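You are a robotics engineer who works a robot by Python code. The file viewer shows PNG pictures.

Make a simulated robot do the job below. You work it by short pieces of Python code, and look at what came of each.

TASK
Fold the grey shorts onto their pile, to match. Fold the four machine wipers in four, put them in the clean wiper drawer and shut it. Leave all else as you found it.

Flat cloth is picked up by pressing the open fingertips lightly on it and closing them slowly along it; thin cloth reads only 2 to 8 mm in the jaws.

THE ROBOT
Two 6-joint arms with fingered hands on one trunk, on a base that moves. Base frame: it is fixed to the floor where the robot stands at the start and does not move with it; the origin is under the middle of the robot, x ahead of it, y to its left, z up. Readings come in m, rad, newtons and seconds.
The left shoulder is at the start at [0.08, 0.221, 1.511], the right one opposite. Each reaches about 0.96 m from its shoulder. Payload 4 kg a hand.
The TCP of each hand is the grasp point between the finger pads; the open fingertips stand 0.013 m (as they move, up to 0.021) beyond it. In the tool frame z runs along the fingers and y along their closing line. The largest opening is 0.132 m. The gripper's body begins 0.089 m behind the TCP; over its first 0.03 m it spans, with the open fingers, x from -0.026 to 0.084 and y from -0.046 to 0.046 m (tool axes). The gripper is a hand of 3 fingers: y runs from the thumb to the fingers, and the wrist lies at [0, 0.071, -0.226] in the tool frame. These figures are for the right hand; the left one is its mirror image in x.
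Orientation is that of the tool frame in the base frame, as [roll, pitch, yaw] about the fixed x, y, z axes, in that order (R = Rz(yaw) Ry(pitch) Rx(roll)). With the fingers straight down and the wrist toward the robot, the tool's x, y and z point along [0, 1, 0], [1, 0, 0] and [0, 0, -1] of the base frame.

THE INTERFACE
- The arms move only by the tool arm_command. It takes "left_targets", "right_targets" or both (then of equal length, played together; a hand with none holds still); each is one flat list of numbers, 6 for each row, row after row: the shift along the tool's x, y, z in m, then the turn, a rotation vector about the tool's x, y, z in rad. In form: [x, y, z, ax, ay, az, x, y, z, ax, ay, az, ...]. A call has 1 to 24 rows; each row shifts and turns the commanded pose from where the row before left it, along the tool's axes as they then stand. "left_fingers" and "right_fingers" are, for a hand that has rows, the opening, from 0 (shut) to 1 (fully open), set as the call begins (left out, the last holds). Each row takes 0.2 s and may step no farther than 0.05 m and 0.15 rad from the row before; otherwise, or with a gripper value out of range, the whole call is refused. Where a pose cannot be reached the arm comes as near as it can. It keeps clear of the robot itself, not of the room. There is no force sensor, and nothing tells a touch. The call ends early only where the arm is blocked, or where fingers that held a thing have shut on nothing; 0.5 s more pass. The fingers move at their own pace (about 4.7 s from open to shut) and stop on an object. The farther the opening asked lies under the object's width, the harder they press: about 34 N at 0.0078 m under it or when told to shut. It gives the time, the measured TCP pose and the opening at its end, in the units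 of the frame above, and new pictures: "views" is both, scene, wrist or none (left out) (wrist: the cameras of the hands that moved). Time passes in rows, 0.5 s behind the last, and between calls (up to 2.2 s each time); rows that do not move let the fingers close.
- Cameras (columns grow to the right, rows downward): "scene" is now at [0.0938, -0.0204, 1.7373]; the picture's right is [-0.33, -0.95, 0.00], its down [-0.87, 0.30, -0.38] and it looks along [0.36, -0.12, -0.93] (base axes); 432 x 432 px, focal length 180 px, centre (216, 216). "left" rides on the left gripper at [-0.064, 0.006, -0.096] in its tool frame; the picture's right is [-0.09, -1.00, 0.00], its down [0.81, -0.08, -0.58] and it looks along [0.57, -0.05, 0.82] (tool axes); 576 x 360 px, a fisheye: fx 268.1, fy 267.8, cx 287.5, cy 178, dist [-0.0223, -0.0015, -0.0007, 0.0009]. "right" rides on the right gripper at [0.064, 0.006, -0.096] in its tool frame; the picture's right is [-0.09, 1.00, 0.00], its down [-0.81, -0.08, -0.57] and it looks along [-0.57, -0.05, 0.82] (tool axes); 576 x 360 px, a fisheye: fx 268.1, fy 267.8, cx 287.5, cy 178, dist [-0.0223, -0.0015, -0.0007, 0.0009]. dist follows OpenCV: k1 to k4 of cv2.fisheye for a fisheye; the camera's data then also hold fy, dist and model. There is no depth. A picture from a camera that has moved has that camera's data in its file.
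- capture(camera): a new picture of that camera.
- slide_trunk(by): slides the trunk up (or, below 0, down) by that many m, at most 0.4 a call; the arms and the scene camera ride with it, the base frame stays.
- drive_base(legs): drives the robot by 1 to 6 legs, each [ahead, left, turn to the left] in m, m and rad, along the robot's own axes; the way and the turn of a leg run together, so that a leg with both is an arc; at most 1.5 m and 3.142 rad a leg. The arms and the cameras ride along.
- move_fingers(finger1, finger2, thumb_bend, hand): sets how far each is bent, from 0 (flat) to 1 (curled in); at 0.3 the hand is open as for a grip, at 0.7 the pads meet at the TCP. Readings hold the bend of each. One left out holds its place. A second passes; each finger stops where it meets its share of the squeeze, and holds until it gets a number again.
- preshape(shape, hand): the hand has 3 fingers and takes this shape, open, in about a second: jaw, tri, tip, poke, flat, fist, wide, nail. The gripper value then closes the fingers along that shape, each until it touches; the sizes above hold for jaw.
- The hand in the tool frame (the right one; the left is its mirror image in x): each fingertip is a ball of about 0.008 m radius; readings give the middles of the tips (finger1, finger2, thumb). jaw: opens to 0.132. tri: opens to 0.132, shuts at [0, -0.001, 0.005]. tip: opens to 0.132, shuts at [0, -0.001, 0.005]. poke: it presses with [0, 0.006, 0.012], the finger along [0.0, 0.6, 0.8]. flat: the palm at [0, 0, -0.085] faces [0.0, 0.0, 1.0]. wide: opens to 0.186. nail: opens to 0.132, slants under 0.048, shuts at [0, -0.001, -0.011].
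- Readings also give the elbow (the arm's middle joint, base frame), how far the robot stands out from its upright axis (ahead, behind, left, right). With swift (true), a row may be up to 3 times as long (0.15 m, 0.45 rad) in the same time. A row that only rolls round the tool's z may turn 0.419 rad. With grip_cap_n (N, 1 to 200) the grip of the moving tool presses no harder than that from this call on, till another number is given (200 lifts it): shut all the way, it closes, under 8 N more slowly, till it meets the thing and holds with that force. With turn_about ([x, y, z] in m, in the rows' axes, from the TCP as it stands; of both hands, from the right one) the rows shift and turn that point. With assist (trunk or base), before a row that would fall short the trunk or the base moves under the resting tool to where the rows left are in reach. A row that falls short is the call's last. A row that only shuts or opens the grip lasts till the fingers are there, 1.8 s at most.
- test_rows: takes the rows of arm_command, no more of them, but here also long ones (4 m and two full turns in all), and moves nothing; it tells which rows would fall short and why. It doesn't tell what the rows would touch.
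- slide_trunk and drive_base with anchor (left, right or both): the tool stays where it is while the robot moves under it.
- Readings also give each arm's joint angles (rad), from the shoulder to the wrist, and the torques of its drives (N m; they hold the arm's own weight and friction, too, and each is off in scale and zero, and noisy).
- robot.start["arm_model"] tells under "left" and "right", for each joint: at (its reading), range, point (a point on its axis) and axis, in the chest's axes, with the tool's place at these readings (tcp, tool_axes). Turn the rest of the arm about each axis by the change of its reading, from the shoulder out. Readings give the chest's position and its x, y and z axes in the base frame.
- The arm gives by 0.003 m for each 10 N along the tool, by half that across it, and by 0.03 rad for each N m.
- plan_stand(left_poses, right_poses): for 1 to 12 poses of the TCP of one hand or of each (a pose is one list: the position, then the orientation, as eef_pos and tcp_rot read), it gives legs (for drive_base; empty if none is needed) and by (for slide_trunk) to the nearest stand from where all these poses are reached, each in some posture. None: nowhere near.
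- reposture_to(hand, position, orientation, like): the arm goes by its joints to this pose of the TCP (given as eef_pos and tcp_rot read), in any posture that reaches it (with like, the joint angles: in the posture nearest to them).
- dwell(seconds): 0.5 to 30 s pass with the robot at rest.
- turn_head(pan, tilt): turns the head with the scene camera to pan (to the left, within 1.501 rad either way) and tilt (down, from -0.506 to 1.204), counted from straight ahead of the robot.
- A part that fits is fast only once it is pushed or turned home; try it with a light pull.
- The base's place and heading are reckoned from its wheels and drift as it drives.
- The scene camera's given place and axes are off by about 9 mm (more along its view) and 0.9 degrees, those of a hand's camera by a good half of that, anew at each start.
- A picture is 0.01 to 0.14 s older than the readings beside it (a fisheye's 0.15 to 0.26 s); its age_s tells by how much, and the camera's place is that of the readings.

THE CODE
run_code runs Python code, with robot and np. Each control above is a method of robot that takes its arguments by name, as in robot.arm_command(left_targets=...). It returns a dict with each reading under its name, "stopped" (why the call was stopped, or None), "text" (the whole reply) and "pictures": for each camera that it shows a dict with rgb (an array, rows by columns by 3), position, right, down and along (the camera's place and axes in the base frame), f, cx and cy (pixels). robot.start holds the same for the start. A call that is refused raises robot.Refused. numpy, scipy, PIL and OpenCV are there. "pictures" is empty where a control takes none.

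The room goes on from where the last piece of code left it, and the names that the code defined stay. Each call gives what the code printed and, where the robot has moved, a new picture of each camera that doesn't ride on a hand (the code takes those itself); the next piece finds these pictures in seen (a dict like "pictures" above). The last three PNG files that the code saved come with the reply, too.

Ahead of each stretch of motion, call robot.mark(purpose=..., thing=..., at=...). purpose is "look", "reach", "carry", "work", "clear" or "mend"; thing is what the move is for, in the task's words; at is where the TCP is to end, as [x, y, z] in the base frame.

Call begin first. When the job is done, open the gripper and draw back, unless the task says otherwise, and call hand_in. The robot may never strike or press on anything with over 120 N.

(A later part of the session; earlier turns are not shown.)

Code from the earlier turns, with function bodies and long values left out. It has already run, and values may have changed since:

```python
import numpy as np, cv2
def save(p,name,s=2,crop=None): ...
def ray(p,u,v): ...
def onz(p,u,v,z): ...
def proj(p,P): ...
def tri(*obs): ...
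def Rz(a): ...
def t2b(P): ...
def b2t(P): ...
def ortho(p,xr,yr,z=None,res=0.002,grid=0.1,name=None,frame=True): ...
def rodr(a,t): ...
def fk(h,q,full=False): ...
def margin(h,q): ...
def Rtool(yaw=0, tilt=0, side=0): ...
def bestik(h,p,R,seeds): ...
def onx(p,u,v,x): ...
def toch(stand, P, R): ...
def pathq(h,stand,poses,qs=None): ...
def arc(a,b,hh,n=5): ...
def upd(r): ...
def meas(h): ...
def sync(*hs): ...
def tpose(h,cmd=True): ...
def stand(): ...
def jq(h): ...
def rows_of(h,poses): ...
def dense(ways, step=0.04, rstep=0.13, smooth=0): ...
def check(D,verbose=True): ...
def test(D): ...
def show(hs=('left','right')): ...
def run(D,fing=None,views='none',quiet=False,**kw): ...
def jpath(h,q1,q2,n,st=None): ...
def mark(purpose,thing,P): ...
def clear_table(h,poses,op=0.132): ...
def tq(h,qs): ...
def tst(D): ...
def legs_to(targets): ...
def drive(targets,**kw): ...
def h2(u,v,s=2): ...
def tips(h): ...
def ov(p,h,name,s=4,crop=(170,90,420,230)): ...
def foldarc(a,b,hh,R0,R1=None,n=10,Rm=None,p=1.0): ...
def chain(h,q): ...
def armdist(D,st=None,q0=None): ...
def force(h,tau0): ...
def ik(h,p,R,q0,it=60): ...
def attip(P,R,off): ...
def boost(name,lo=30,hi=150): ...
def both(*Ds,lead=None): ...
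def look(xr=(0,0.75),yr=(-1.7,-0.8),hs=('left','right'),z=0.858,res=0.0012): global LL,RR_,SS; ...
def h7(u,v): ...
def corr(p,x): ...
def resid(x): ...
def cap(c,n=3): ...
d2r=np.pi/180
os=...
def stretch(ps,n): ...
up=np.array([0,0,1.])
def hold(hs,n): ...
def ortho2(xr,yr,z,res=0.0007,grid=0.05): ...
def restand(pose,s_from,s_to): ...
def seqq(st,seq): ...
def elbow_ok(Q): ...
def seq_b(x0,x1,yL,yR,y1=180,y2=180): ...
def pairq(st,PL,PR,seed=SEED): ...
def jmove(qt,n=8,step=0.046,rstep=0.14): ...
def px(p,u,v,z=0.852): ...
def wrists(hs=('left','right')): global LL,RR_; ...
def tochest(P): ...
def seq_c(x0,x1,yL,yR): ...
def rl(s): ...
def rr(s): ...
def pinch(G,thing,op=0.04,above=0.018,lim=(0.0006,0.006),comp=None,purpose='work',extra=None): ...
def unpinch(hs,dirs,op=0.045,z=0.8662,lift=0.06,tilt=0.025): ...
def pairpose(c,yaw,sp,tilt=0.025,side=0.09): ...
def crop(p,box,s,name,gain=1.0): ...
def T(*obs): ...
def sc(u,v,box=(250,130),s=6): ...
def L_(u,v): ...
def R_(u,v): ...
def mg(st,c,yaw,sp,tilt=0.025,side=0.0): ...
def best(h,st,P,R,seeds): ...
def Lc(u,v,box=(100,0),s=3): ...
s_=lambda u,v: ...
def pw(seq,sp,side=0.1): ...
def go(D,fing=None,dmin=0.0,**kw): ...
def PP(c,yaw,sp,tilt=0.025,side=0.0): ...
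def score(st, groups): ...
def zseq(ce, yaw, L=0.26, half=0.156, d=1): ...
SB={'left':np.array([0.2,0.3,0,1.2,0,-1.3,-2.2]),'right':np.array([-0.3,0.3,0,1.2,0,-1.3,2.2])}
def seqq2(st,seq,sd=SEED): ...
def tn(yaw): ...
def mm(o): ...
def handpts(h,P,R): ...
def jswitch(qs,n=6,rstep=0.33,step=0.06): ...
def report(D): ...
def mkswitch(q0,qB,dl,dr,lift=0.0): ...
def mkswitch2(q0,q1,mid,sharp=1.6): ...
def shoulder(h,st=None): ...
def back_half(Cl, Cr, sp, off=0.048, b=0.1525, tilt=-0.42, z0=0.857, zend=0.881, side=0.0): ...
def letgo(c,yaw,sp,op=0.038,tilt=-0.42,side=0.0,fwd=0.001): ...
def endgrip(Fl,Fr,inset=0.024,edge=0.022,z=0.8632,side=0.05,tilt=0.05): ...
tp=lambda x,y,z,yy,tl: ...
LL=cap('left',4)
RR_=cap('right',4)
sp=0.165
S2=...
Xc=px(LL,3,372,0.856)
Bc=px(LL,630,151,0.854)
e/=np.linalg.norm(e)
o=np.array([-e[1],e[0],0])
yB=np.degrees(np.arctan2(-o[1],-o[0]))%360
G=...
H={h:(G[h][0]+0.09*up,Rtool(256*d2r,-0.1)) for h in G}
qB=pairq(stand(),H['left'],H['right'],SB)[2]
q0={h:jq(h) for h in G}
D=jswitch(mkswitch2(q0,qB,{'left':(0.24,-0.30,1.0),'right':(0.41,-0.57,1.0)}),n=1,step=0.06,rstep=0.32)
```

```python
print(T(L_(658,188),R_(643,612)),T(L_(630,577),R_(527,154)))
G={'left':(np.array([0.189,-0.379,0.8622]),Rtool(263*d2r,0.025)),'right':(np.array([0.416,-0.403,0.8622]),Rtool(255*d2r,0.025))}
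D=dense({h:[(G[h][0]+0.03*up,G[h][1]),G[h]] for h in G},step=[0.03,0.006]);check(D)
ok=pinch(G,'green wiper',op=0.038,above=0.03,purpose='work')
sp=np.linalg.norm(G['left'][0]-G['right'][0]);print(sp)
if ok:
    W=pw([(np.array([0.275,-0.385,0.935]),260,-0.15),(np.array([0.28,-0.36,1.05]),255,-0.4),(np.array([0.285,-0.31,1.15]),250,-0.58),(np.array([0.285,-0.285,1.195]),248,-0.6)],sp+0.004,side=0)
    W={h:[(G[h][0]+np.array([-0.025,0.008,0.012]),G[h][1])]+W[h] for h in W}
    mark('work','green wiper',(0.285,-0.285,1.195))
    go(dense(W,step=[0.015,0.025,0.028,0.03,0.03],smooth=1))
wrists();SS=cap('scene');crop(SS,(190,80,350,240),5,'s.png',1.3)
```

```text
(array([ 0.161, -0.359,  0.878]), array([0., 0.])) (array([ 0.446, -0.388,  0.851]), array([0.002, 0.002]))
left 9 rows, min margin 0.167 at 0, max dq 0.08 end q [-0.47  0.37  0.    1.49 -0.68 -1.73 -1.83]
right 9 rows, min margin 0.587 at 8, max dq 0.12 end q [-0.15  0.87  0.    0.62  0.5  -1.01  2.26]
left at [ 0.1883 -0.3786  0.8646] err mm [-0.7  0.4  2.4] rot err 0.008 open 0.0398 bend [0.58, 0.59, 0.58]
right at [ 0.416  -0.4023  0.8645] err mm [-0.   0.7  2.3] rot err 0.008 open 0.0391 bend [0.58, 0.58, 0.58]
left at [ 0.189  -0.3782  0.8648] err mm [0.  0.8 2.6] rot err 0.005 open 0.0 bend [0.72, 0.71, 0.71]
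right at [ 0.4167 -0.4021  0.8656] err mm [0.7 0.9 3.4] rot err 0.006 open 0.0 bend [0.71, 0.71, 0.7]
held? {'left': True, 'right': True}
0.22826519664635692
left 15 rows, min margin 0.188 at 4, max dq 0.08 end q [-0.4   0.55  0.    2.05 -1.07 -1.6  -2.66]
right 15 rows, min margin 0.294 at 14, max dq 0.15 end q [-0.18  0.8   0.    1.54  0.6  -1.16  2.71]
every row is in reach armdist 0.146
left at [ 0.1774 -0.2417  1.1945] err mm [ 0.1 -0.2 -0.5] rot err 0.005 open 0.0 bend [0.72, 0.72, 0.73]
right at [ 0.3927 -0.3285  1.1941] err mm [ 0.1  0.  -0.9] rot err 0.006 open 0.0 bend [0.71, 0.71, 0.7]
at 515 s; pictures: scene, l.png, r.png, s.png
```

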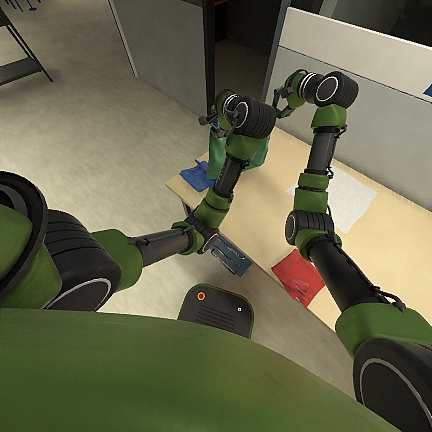

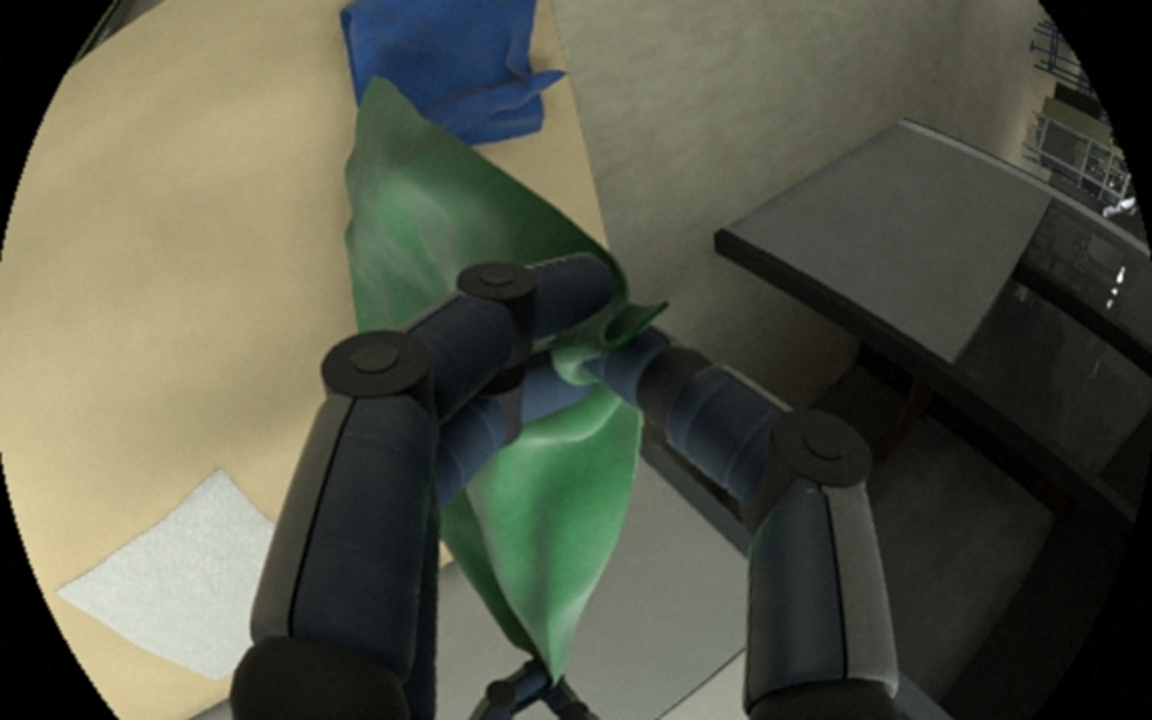

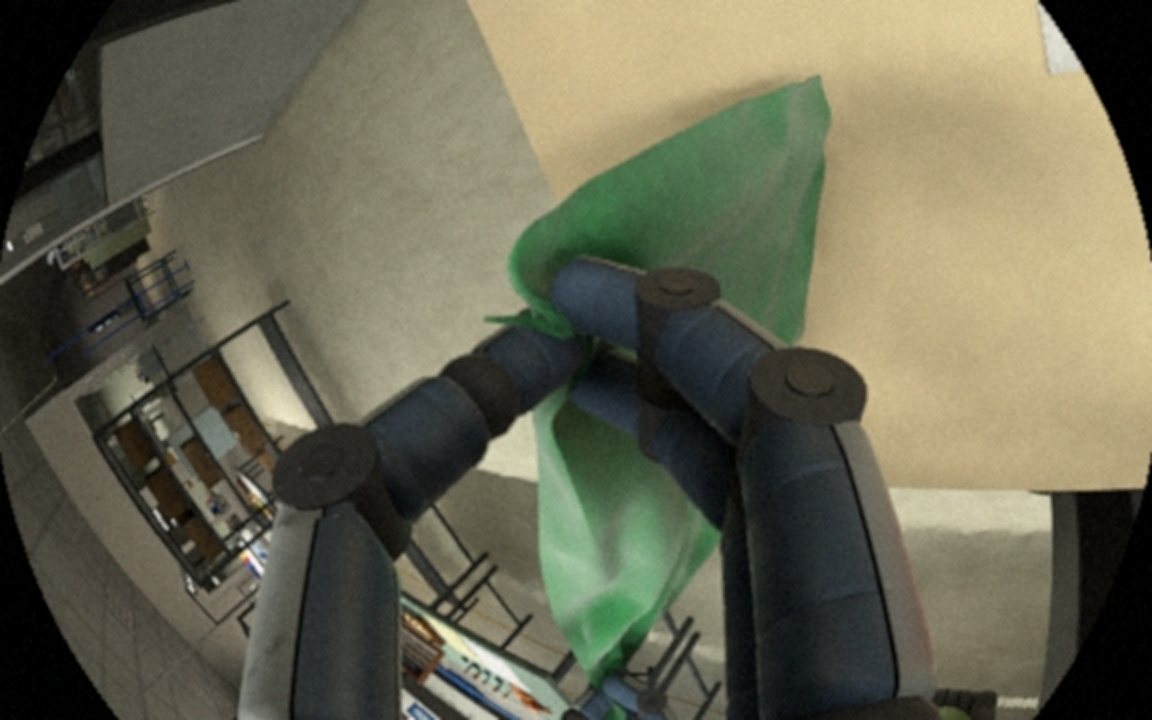

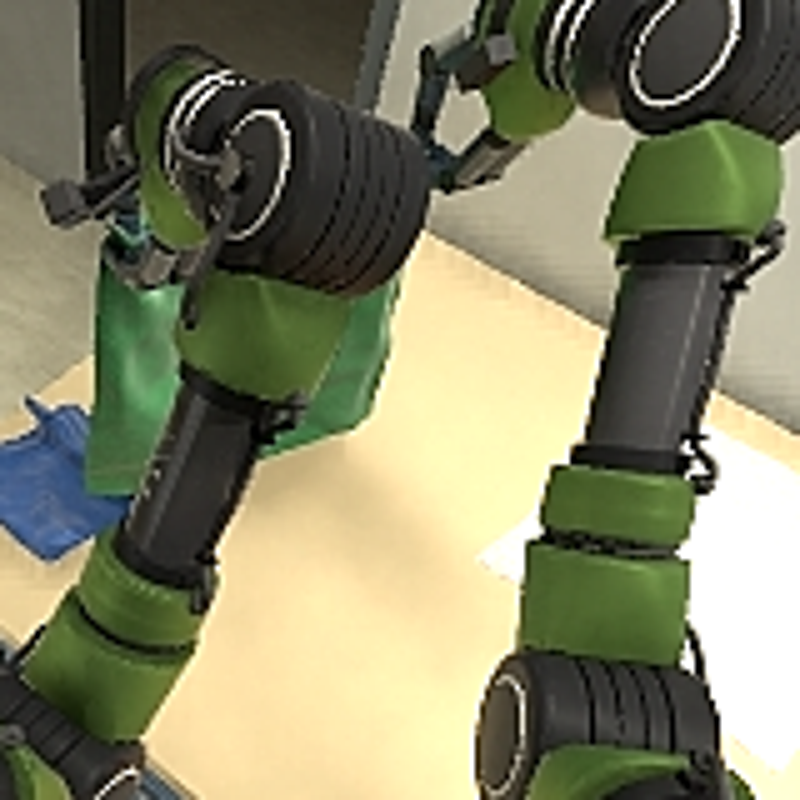

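```python
sp=0.24
for S in ([((0.282,-0.315,1.145),246,-0.6),((0.275,-0.365,1.105),244,-0.55),((0.245,-0.495,0.99),241,-0.4)],):
    print(seqq2(stand(),[PP(c,y,sp,tl) for c,y,tl in S],SB))
mark('work','green wiper',S[-1][0])
go(dense(pw(S,sp,side=0),step=0.024,smooth=1))
wrists()
```

```text
[(0.33, 1.63, 0.22), (0.34, 1.74, 0.21), (0.3, 1.9, 0.19)]
left 13 rows, min margin 0.296 at 12, max dq 0.05 end q [-0.78  0.21  0.    1.97 -1.09 -1.71 -2.18]
right 13 rows, min margin 0.305 at 0, max dq 0.05 end q [ 0.11  0.26  0.    1.9   0.67 -1.27  2.52]
every row is in reach armdist 0.193
left at [ 0.14   -0.4371  0.9887] err mm [-0.  -0.3 -1.3] rot err 0.005 open 0.0 bend [0.72, 0.72, 0.73]
right at [ 0.3499 -0.5537  0.9889] err mm [-0.1 -0.5 -1.1] rot err 0.005 open 0.0 bend [0.71, 0.71, 0.7]
at 519 s; pictures: scene, l.png, r.png
```

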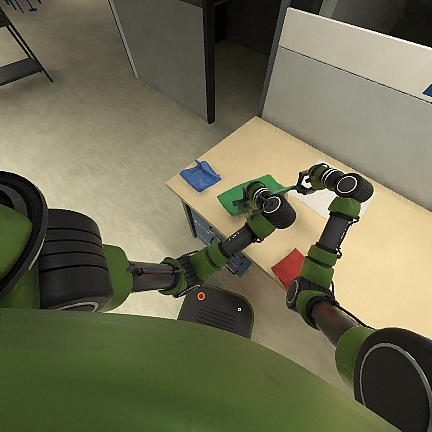

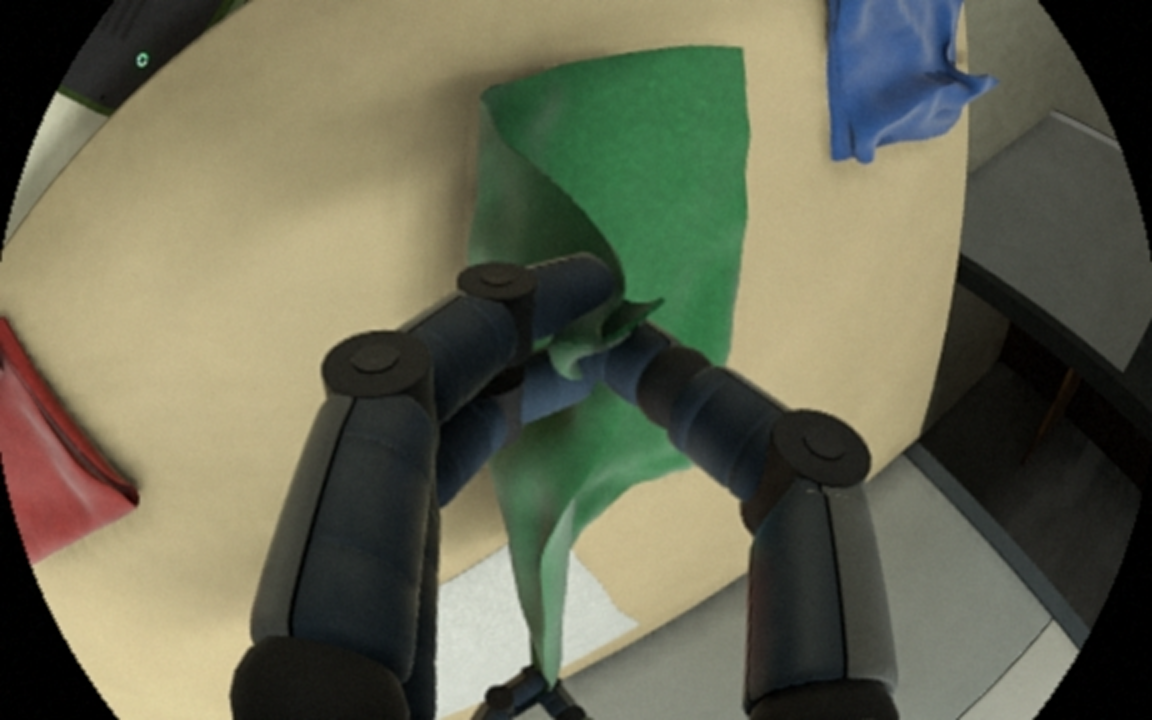

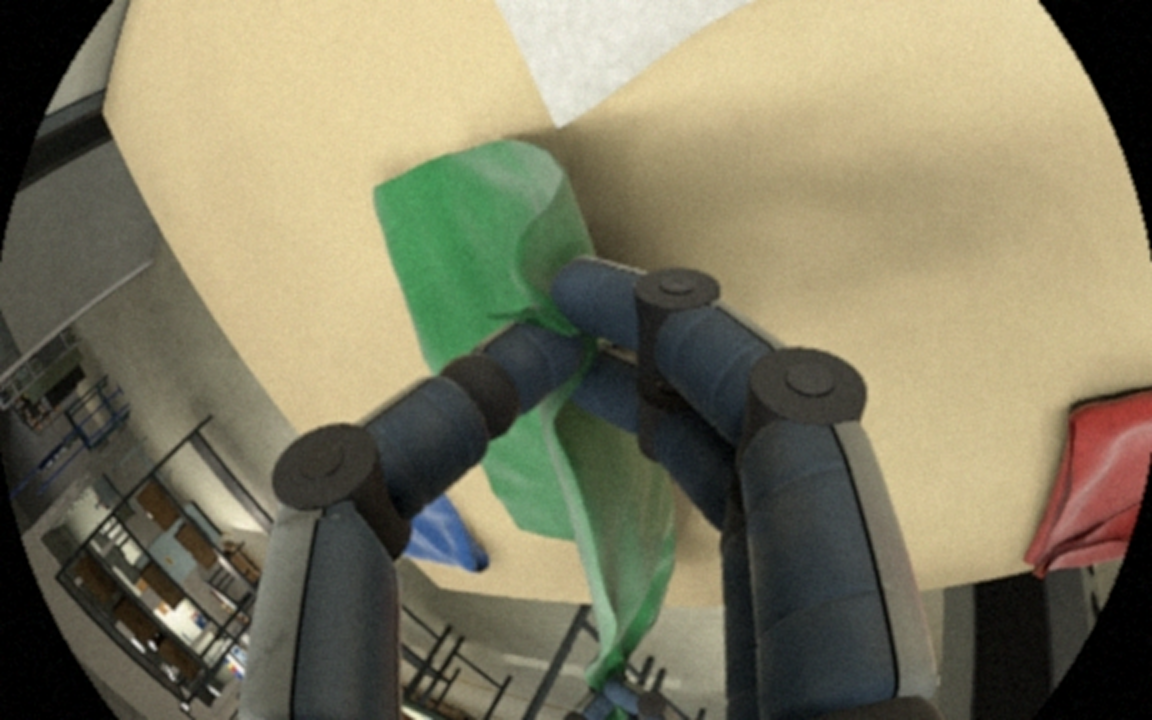

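```python
Cc=px(LL,742,48);Dc=px(RR_,375,188);print(Cc.round(3),Dc.round(3),np.linalg.norm(Cc-Dc))
m=(Cc+Dc)/2;c=(tpose('left')[0]+tpose('right')[0])/2;print(np.linalg.norm((m-c)[:2]))
S,t,yaw=back_half(Cc,Dc,sp,off=0.044,b=0.152);print(yaw,[s[0].round(3) for s in S])
mark('work','green wiper',S[-1][0])
go(dense(pw(S,sp,side=0),step=0.018,smooth=1))
wrists()
```

```text
[ 0.151 -0.277  0.852] [ 0.432 -0.382  0.852] 0.3005562781099987
0.17191370134932904
249.42622912698465 [array([ 0.237, -0.476,  0.973]), array([ 0.249, -0.441,  0.95 ]), array([ 0.261, -0.411,  0.92 ]), array([ 0.271, -0.383,  0.891]), array([ 0.276, -0.371,  0.881])]
left 11 rows, min margin 0.200 at 1, max dq 0.05 end q [-0.54  0.16  0.    1.68 -1.06 -1.47 -1.93]
right 11 rows, min margin 0.524 at 0, max dq 0.07 end q [-0.08  0.46  0.    1.26  0.82 -0.9   2.21]
every row is in reach armdist 0.179
left at [ 0.1636 -0.3279  0.8805] err mm [-0.   0.6 -0.5] rot err 0.005 open 0.0 bend [0.72, 0.72, 0.73]
right at [ 0.3875 -0.4128  0.8803] err mm [-0.8  0.1 -0.7] rot err 0.004 open 0.0 bend [0.71, 0.71, 0.7]
at 521 s; pictures: scene, l.png, r.png
```

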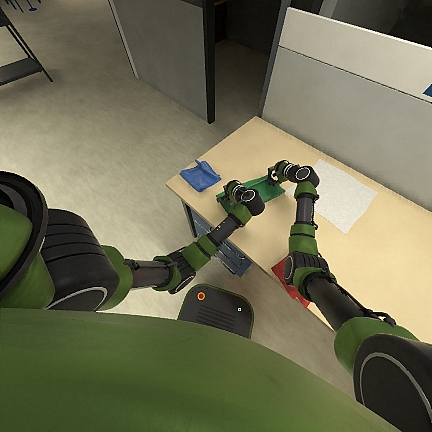

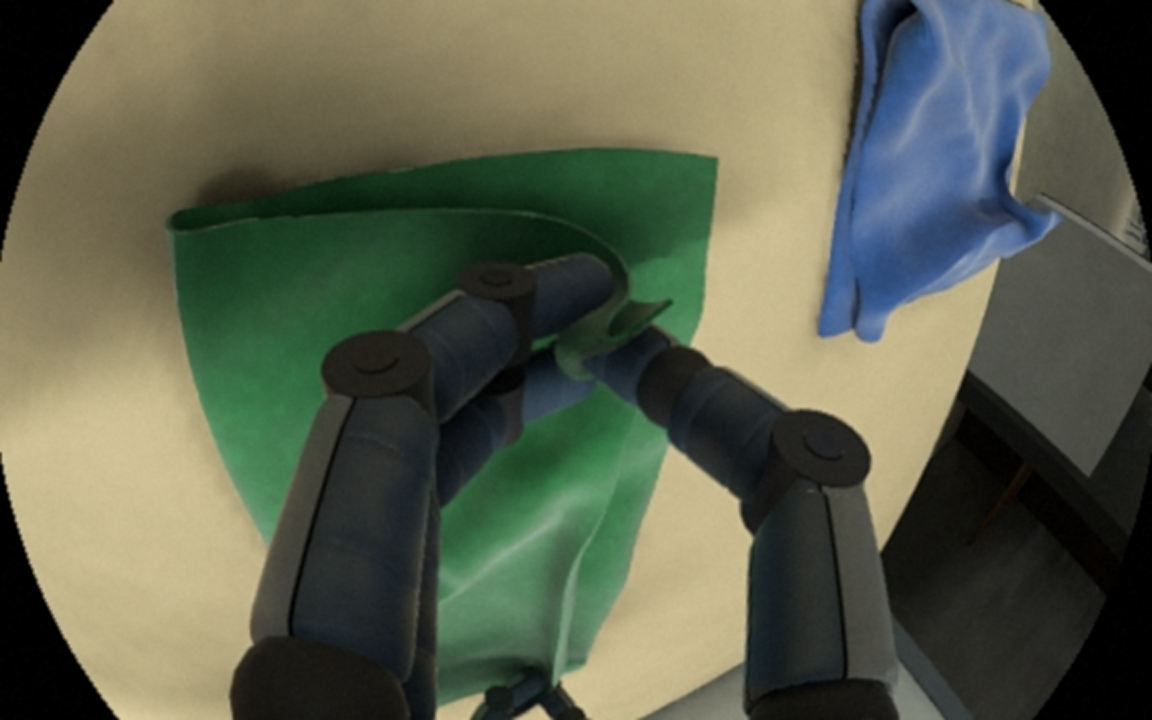

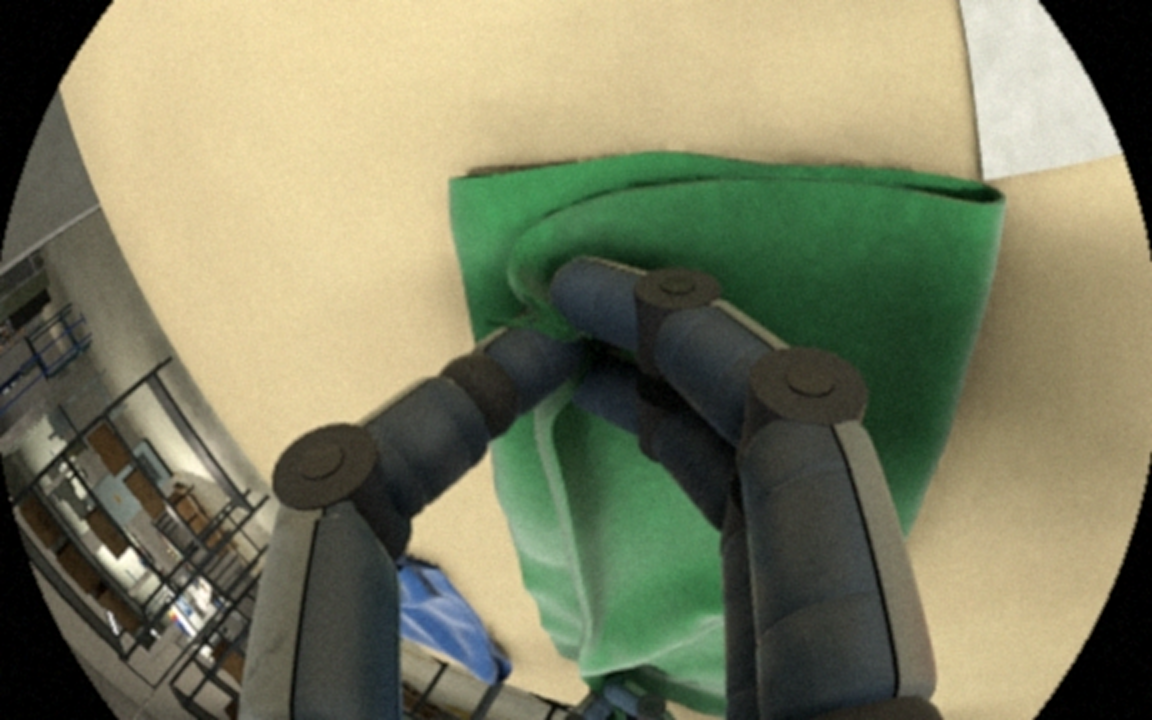

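```python
print(px(LL,717,158).round(3),px(RR_,451,179).round(3),px(LL,170,222,0.856).round(3),px(RR_,1004,197,0.856).round(3))
mark('clear','green wiper',S[-1][0]+0.085*up)
letgo(S[-1][0],yaw,sp,fwd=0.0022)
wrists();ortho2((0.06,0.48),(-0.56,-0.22),0.855,res=0.0006)
```

```text
[ 0.151 -0.266  0.852] [ 0.43  -0.378  0.852] [ 0.106 -0.396  0.856] [ 0.392 -0.507  0.856]
left 9 rows, min margin 0.388 at 8, max dq 0.06 end q [-0.59  0.22  0.    1.87 -1.07 -1.62 -2.12]
right 9 rows, min margin 0.606 at 8, max dq 0.10 end q [-0.06  0.45  0.    1.51  0.72 -1.09  2.4 ]
every row is in reach armdist 0.186
left at [ 0.1569 -0.346   0.9649] err mm [-0.1  0.3 -1.1] rot err 0.005 open 0.0401 bend [0.58, 0.58, 0.58]
right at [ 0.3815 -0.4311  0.9652] err mm [-0.2 -0.5 -0.8] rot err 0.004 open 0.0388 bend [0.59, 0.58, 0.58]
at 524 s; pictures: scene, l.png, r.png, o2.png
```

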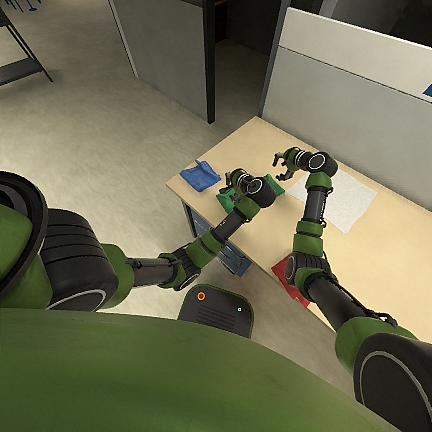

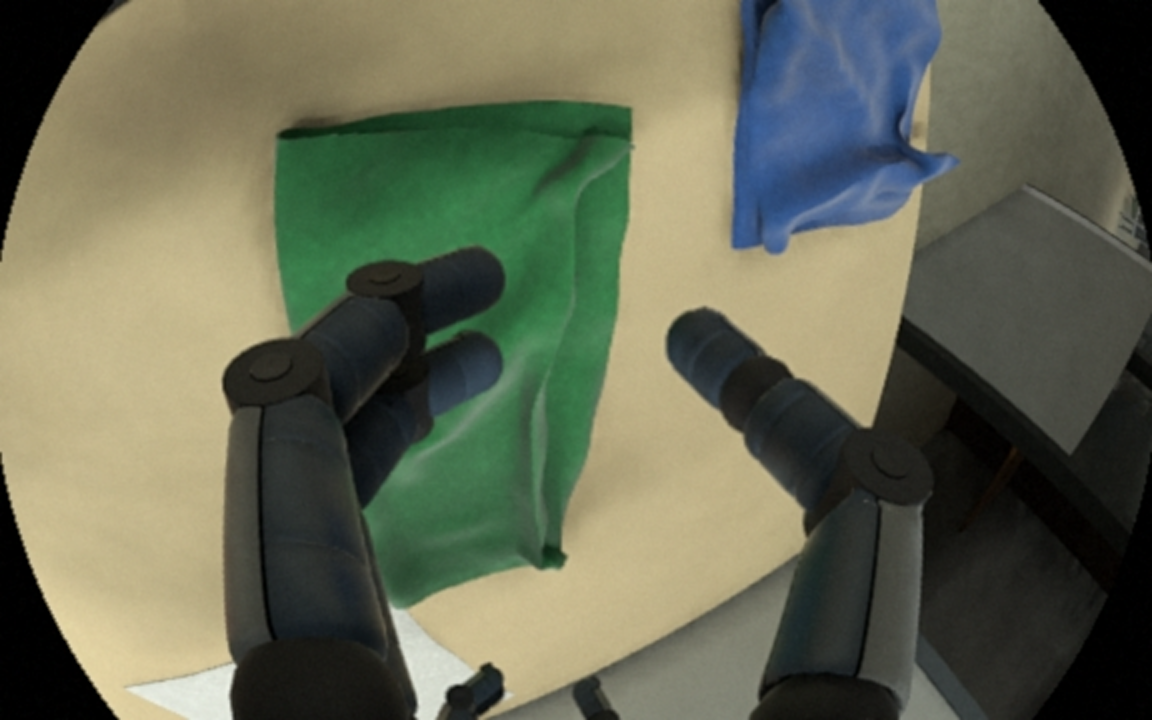

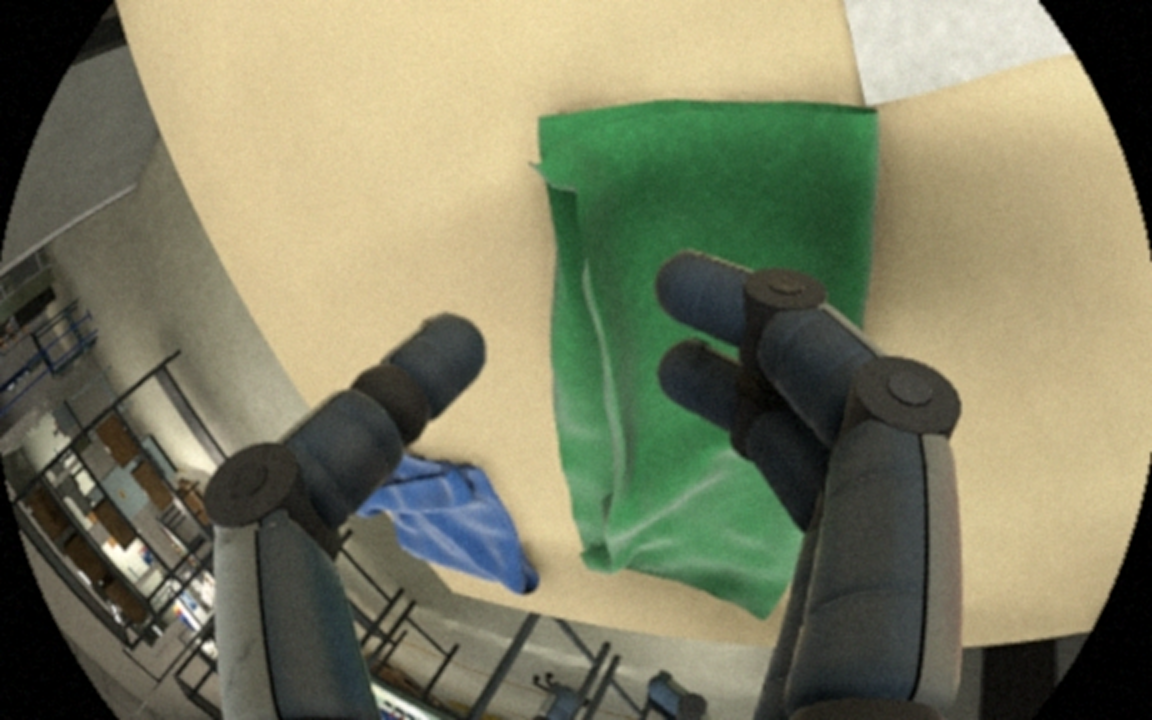

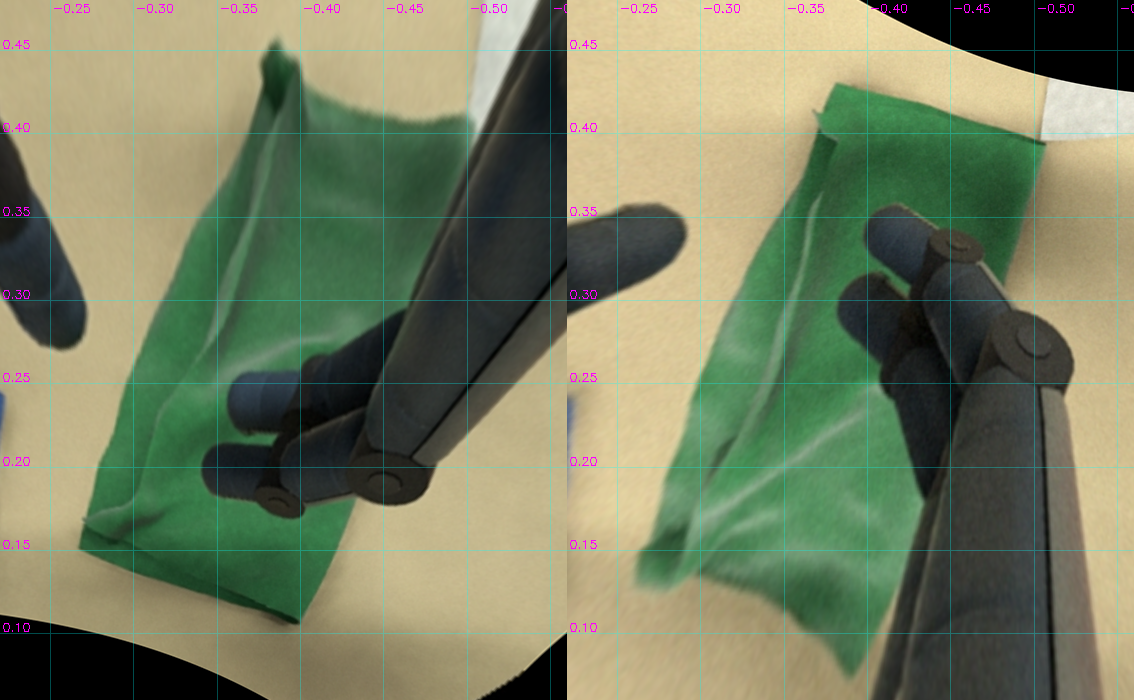

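```python
import inspect
print(stand())
```

```text
(np.float64(-0.3054492089332578), np.float64(-0.665361669140962), 0.44300000000000006, 1.3652)
at 524 s; pictures: none, as the robot has not moved
```

```python
look((-0.05,0.8),(-0.95,0.05),res=0.0012)
save(SS,'s.png')
print(tpose('left'),tpose('right'))
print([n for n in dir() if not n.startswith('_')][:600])
```

```text
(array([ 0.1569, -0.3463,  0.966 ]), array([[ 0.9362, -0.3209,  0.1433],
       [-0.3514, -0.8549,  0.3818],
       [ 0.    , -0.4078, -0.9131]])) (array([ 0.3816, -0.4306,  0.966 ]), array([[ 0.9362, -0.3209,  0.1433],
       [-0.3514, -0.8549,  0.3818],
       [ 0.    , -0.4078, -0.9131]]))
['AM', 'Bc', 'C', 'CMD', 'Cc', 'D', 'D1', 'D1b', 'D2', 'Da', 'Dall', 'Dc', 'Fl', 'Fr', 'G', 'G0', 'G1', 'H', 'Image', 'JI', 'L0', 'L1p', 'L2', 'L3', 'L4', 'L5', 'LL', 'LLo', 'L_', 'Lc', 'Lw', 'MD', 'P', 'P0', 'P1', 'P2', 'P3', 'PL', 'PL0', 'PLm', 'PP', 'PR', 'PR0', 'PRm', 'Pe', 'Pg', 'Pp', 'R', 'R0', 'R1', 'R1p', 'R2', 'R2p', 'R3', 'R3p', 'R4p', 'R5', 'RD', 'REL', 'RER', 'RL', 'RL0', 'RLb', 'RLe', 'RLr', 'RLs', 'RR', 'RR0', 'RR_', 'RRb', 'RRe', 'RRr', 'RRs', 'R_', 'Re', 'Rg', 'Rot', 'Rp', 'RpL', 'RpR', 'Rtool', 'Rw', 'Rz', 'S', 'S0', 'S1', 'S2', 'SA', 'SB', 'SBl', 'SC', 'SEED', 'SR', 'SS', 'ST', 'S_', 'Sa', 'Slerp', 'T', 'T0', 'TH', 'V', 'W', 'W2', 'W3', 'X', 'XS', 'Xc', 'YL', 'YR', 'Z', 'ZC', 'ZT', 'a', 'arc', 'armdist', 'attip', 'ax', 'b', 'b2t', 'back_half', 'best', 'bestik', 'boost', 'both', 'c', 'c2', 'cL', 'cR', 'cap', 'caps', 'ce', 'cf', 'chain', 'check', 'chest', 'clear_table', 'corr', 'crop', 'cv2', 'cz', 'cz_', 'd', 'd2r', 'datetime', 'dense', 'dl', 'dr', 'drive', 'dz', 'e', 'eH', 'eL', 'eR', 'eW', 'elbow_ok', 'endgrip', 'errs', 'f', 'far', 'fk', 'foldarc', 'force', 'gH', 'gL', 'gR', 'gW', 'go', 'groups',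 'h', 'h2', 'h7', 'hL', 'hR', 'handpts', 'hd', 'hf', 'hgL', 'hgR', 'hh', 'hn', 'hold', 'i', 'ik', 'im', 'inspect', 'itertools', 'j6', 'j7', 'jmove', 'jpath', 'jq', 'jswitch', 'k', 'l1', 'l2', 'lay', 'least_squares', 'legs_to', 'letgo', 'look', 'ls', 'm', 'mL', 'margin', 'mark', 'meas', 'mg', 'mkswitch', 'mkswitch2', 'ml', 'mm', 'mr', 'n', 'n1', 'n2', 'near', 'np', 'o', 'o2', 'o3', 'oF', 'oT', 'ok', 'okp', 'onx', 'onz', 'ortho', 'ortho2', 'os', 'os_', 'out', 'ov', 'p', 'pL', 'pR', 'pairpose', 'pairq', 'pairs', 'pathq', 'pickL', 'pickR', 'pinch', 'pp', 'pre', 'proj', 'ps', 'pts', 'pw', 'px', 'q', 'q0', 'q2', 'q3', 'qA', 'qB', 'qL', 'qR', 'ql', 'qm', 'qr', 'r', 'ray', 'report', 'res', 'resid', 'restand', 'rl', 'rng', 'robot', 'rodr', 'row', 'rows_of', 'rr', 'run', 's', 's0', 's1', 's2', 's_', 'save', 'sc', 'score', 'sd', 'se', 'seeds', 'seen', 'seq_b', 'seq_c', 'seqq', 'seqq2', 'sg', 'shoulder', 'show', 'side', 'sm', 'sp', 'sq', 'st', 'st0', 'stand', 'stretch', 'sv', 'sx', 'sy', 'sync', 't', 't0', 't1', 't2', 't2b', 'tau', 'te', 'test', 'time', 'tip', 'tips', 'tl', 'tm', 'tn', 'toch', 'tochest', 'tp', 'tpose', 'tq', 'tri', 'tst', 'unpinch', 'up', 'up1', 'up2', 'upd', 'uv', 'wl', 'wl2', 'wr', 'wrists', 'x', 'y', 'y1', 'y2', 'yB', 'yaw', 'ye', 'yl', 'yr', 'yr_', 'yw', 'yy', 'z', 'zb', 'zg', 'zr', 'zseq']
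at 524 s; pictures: r.png, o.png, s.png
```

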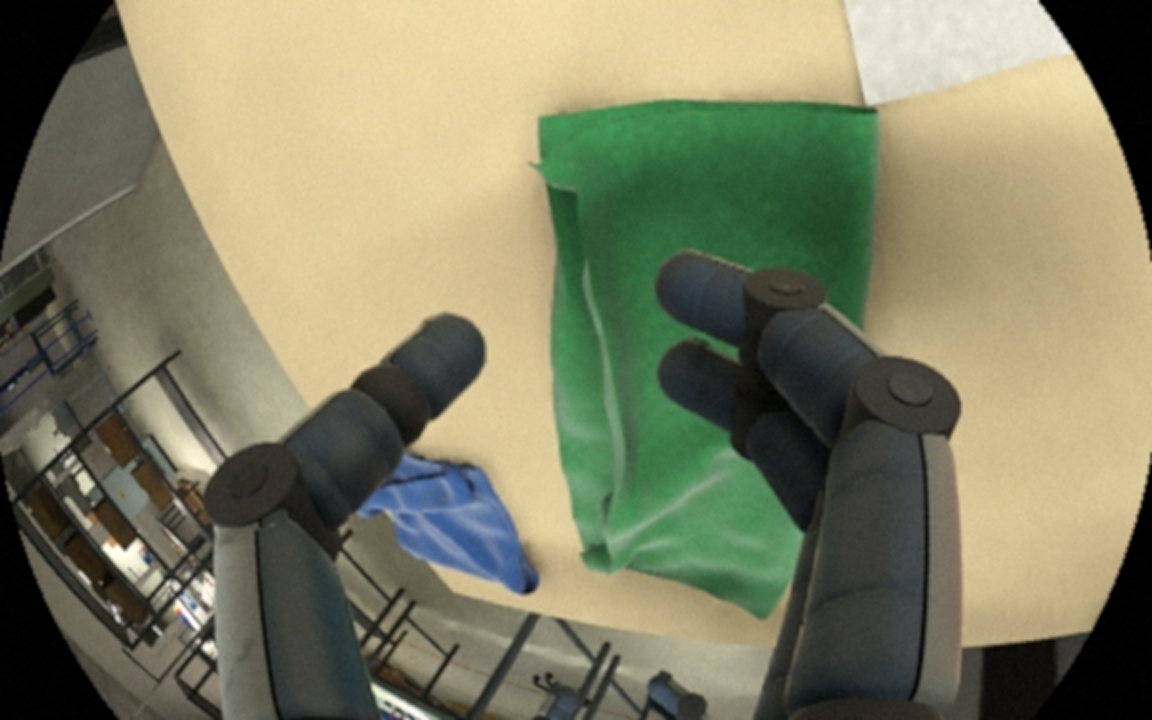

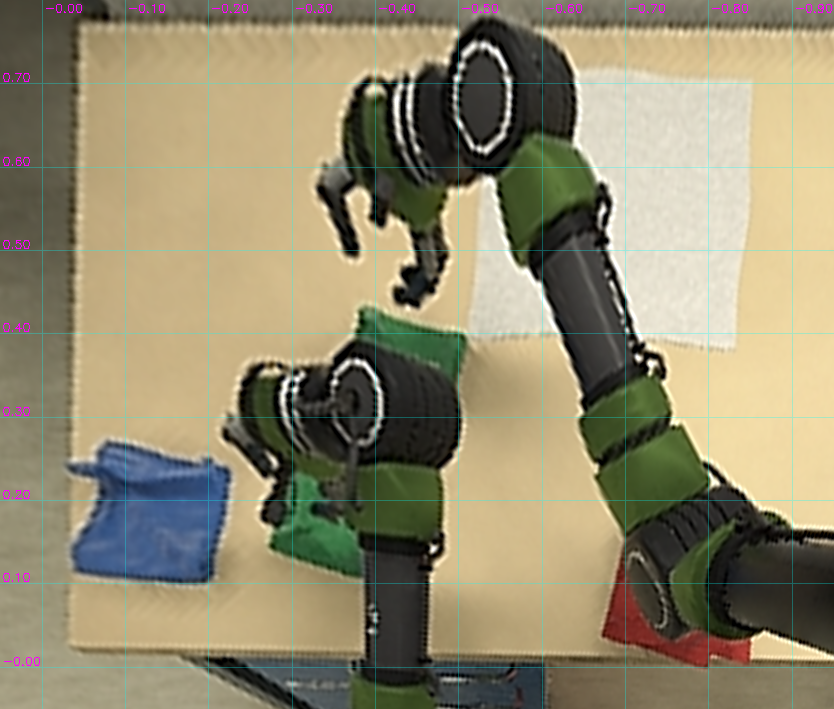

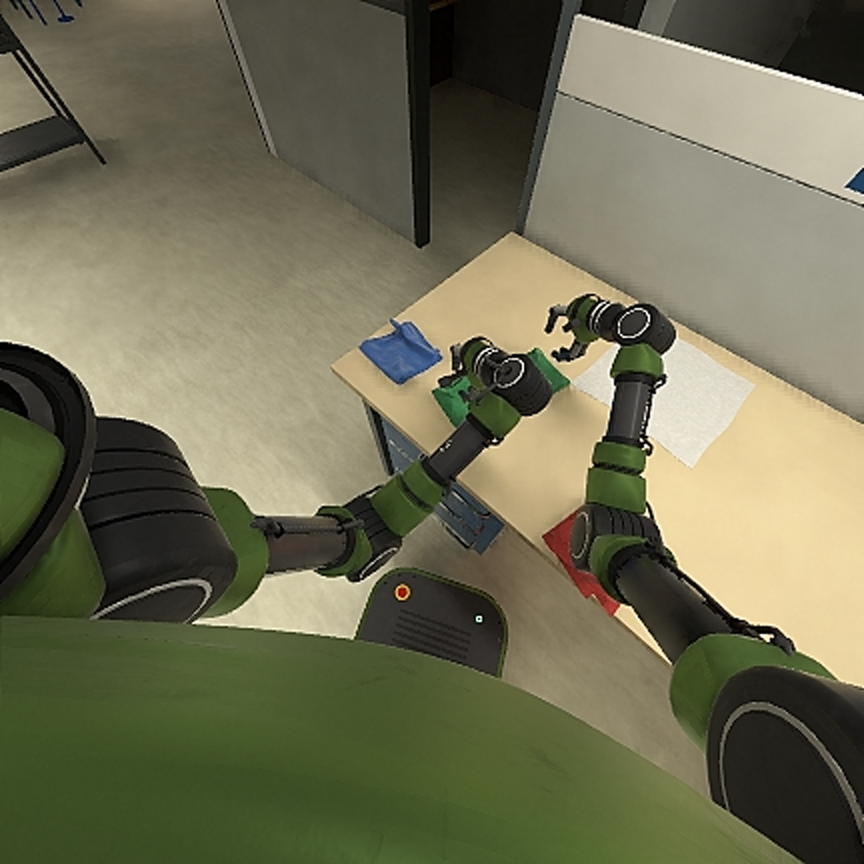

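View /tmp/l.png

```text
The path /tmp/l.png does not exist. Please provide a valid path.
```

```python
print(os.getcwd())
for nm,(u,v) in {'Fl':(540,117),'Fl2':(531,163),'Fr':(877,111),'Fm':(680,101),'Nl':(585,565),'Nr':(768,617),'Wnl':(868,104)}.items():
    print(nm,np.round(px(RR_,u,v,0.854),4))
save(LL,'l.png')
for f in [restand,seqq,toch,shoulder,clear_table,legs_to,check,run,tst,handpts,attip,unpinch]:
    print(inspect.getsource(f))
```

```text
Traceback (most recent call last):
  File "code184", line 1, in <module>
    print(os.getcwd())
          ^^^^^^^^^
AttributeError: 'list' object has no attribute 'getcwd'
at 524 s; pictures: none, as the robot has not moved
```

```python
for nm,(u,v) in {'Fl':(540,117),'Fl2':(531,163),'Fr':(877,111),'Fm':(680,101),'Nl':(585,565),'Nr':(768,617),'Wnl':(868,104)}.items():
    print(nm,np.round(px(RR_,u,v,0.854),4))
save(LL,'l.png')
```

```text
Fl [ 0.4303 -0.3814  0.854 ]
Fl2 [ 0.4137 -0.3676  0.854 ]
Fr [ 0.3932 -0.5073  0.854 ]
Fm [ 0.4155 -0.4387  0.854 ]
Nl [ 0.1329 -0.2596  0.854 ]
Nr [ 0.0763 -0.3944  0.854 ]
Wnl [ 0.3963 -0.5048  0.854 ]
at 524 s; pictures: l.png
```

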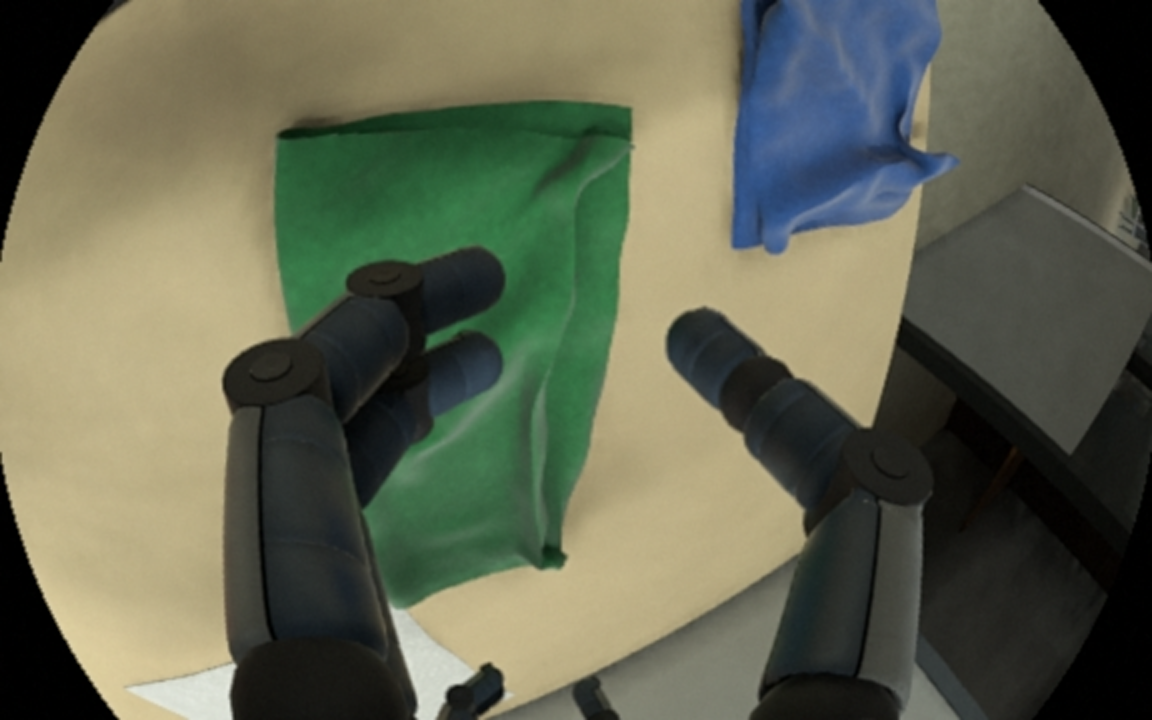

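```python
crop(LL,(230,60,700,640),2,'c1.png',1.8)
crop(RR_,(490,60,920,640),2,'c2.png',1.5)
ortho2((0.05,0.5),(-0.56,-0.2),0.854,res=0.0006)
```

```text
at 524 s; pictures: c1.png, c2.png, o2.png
```

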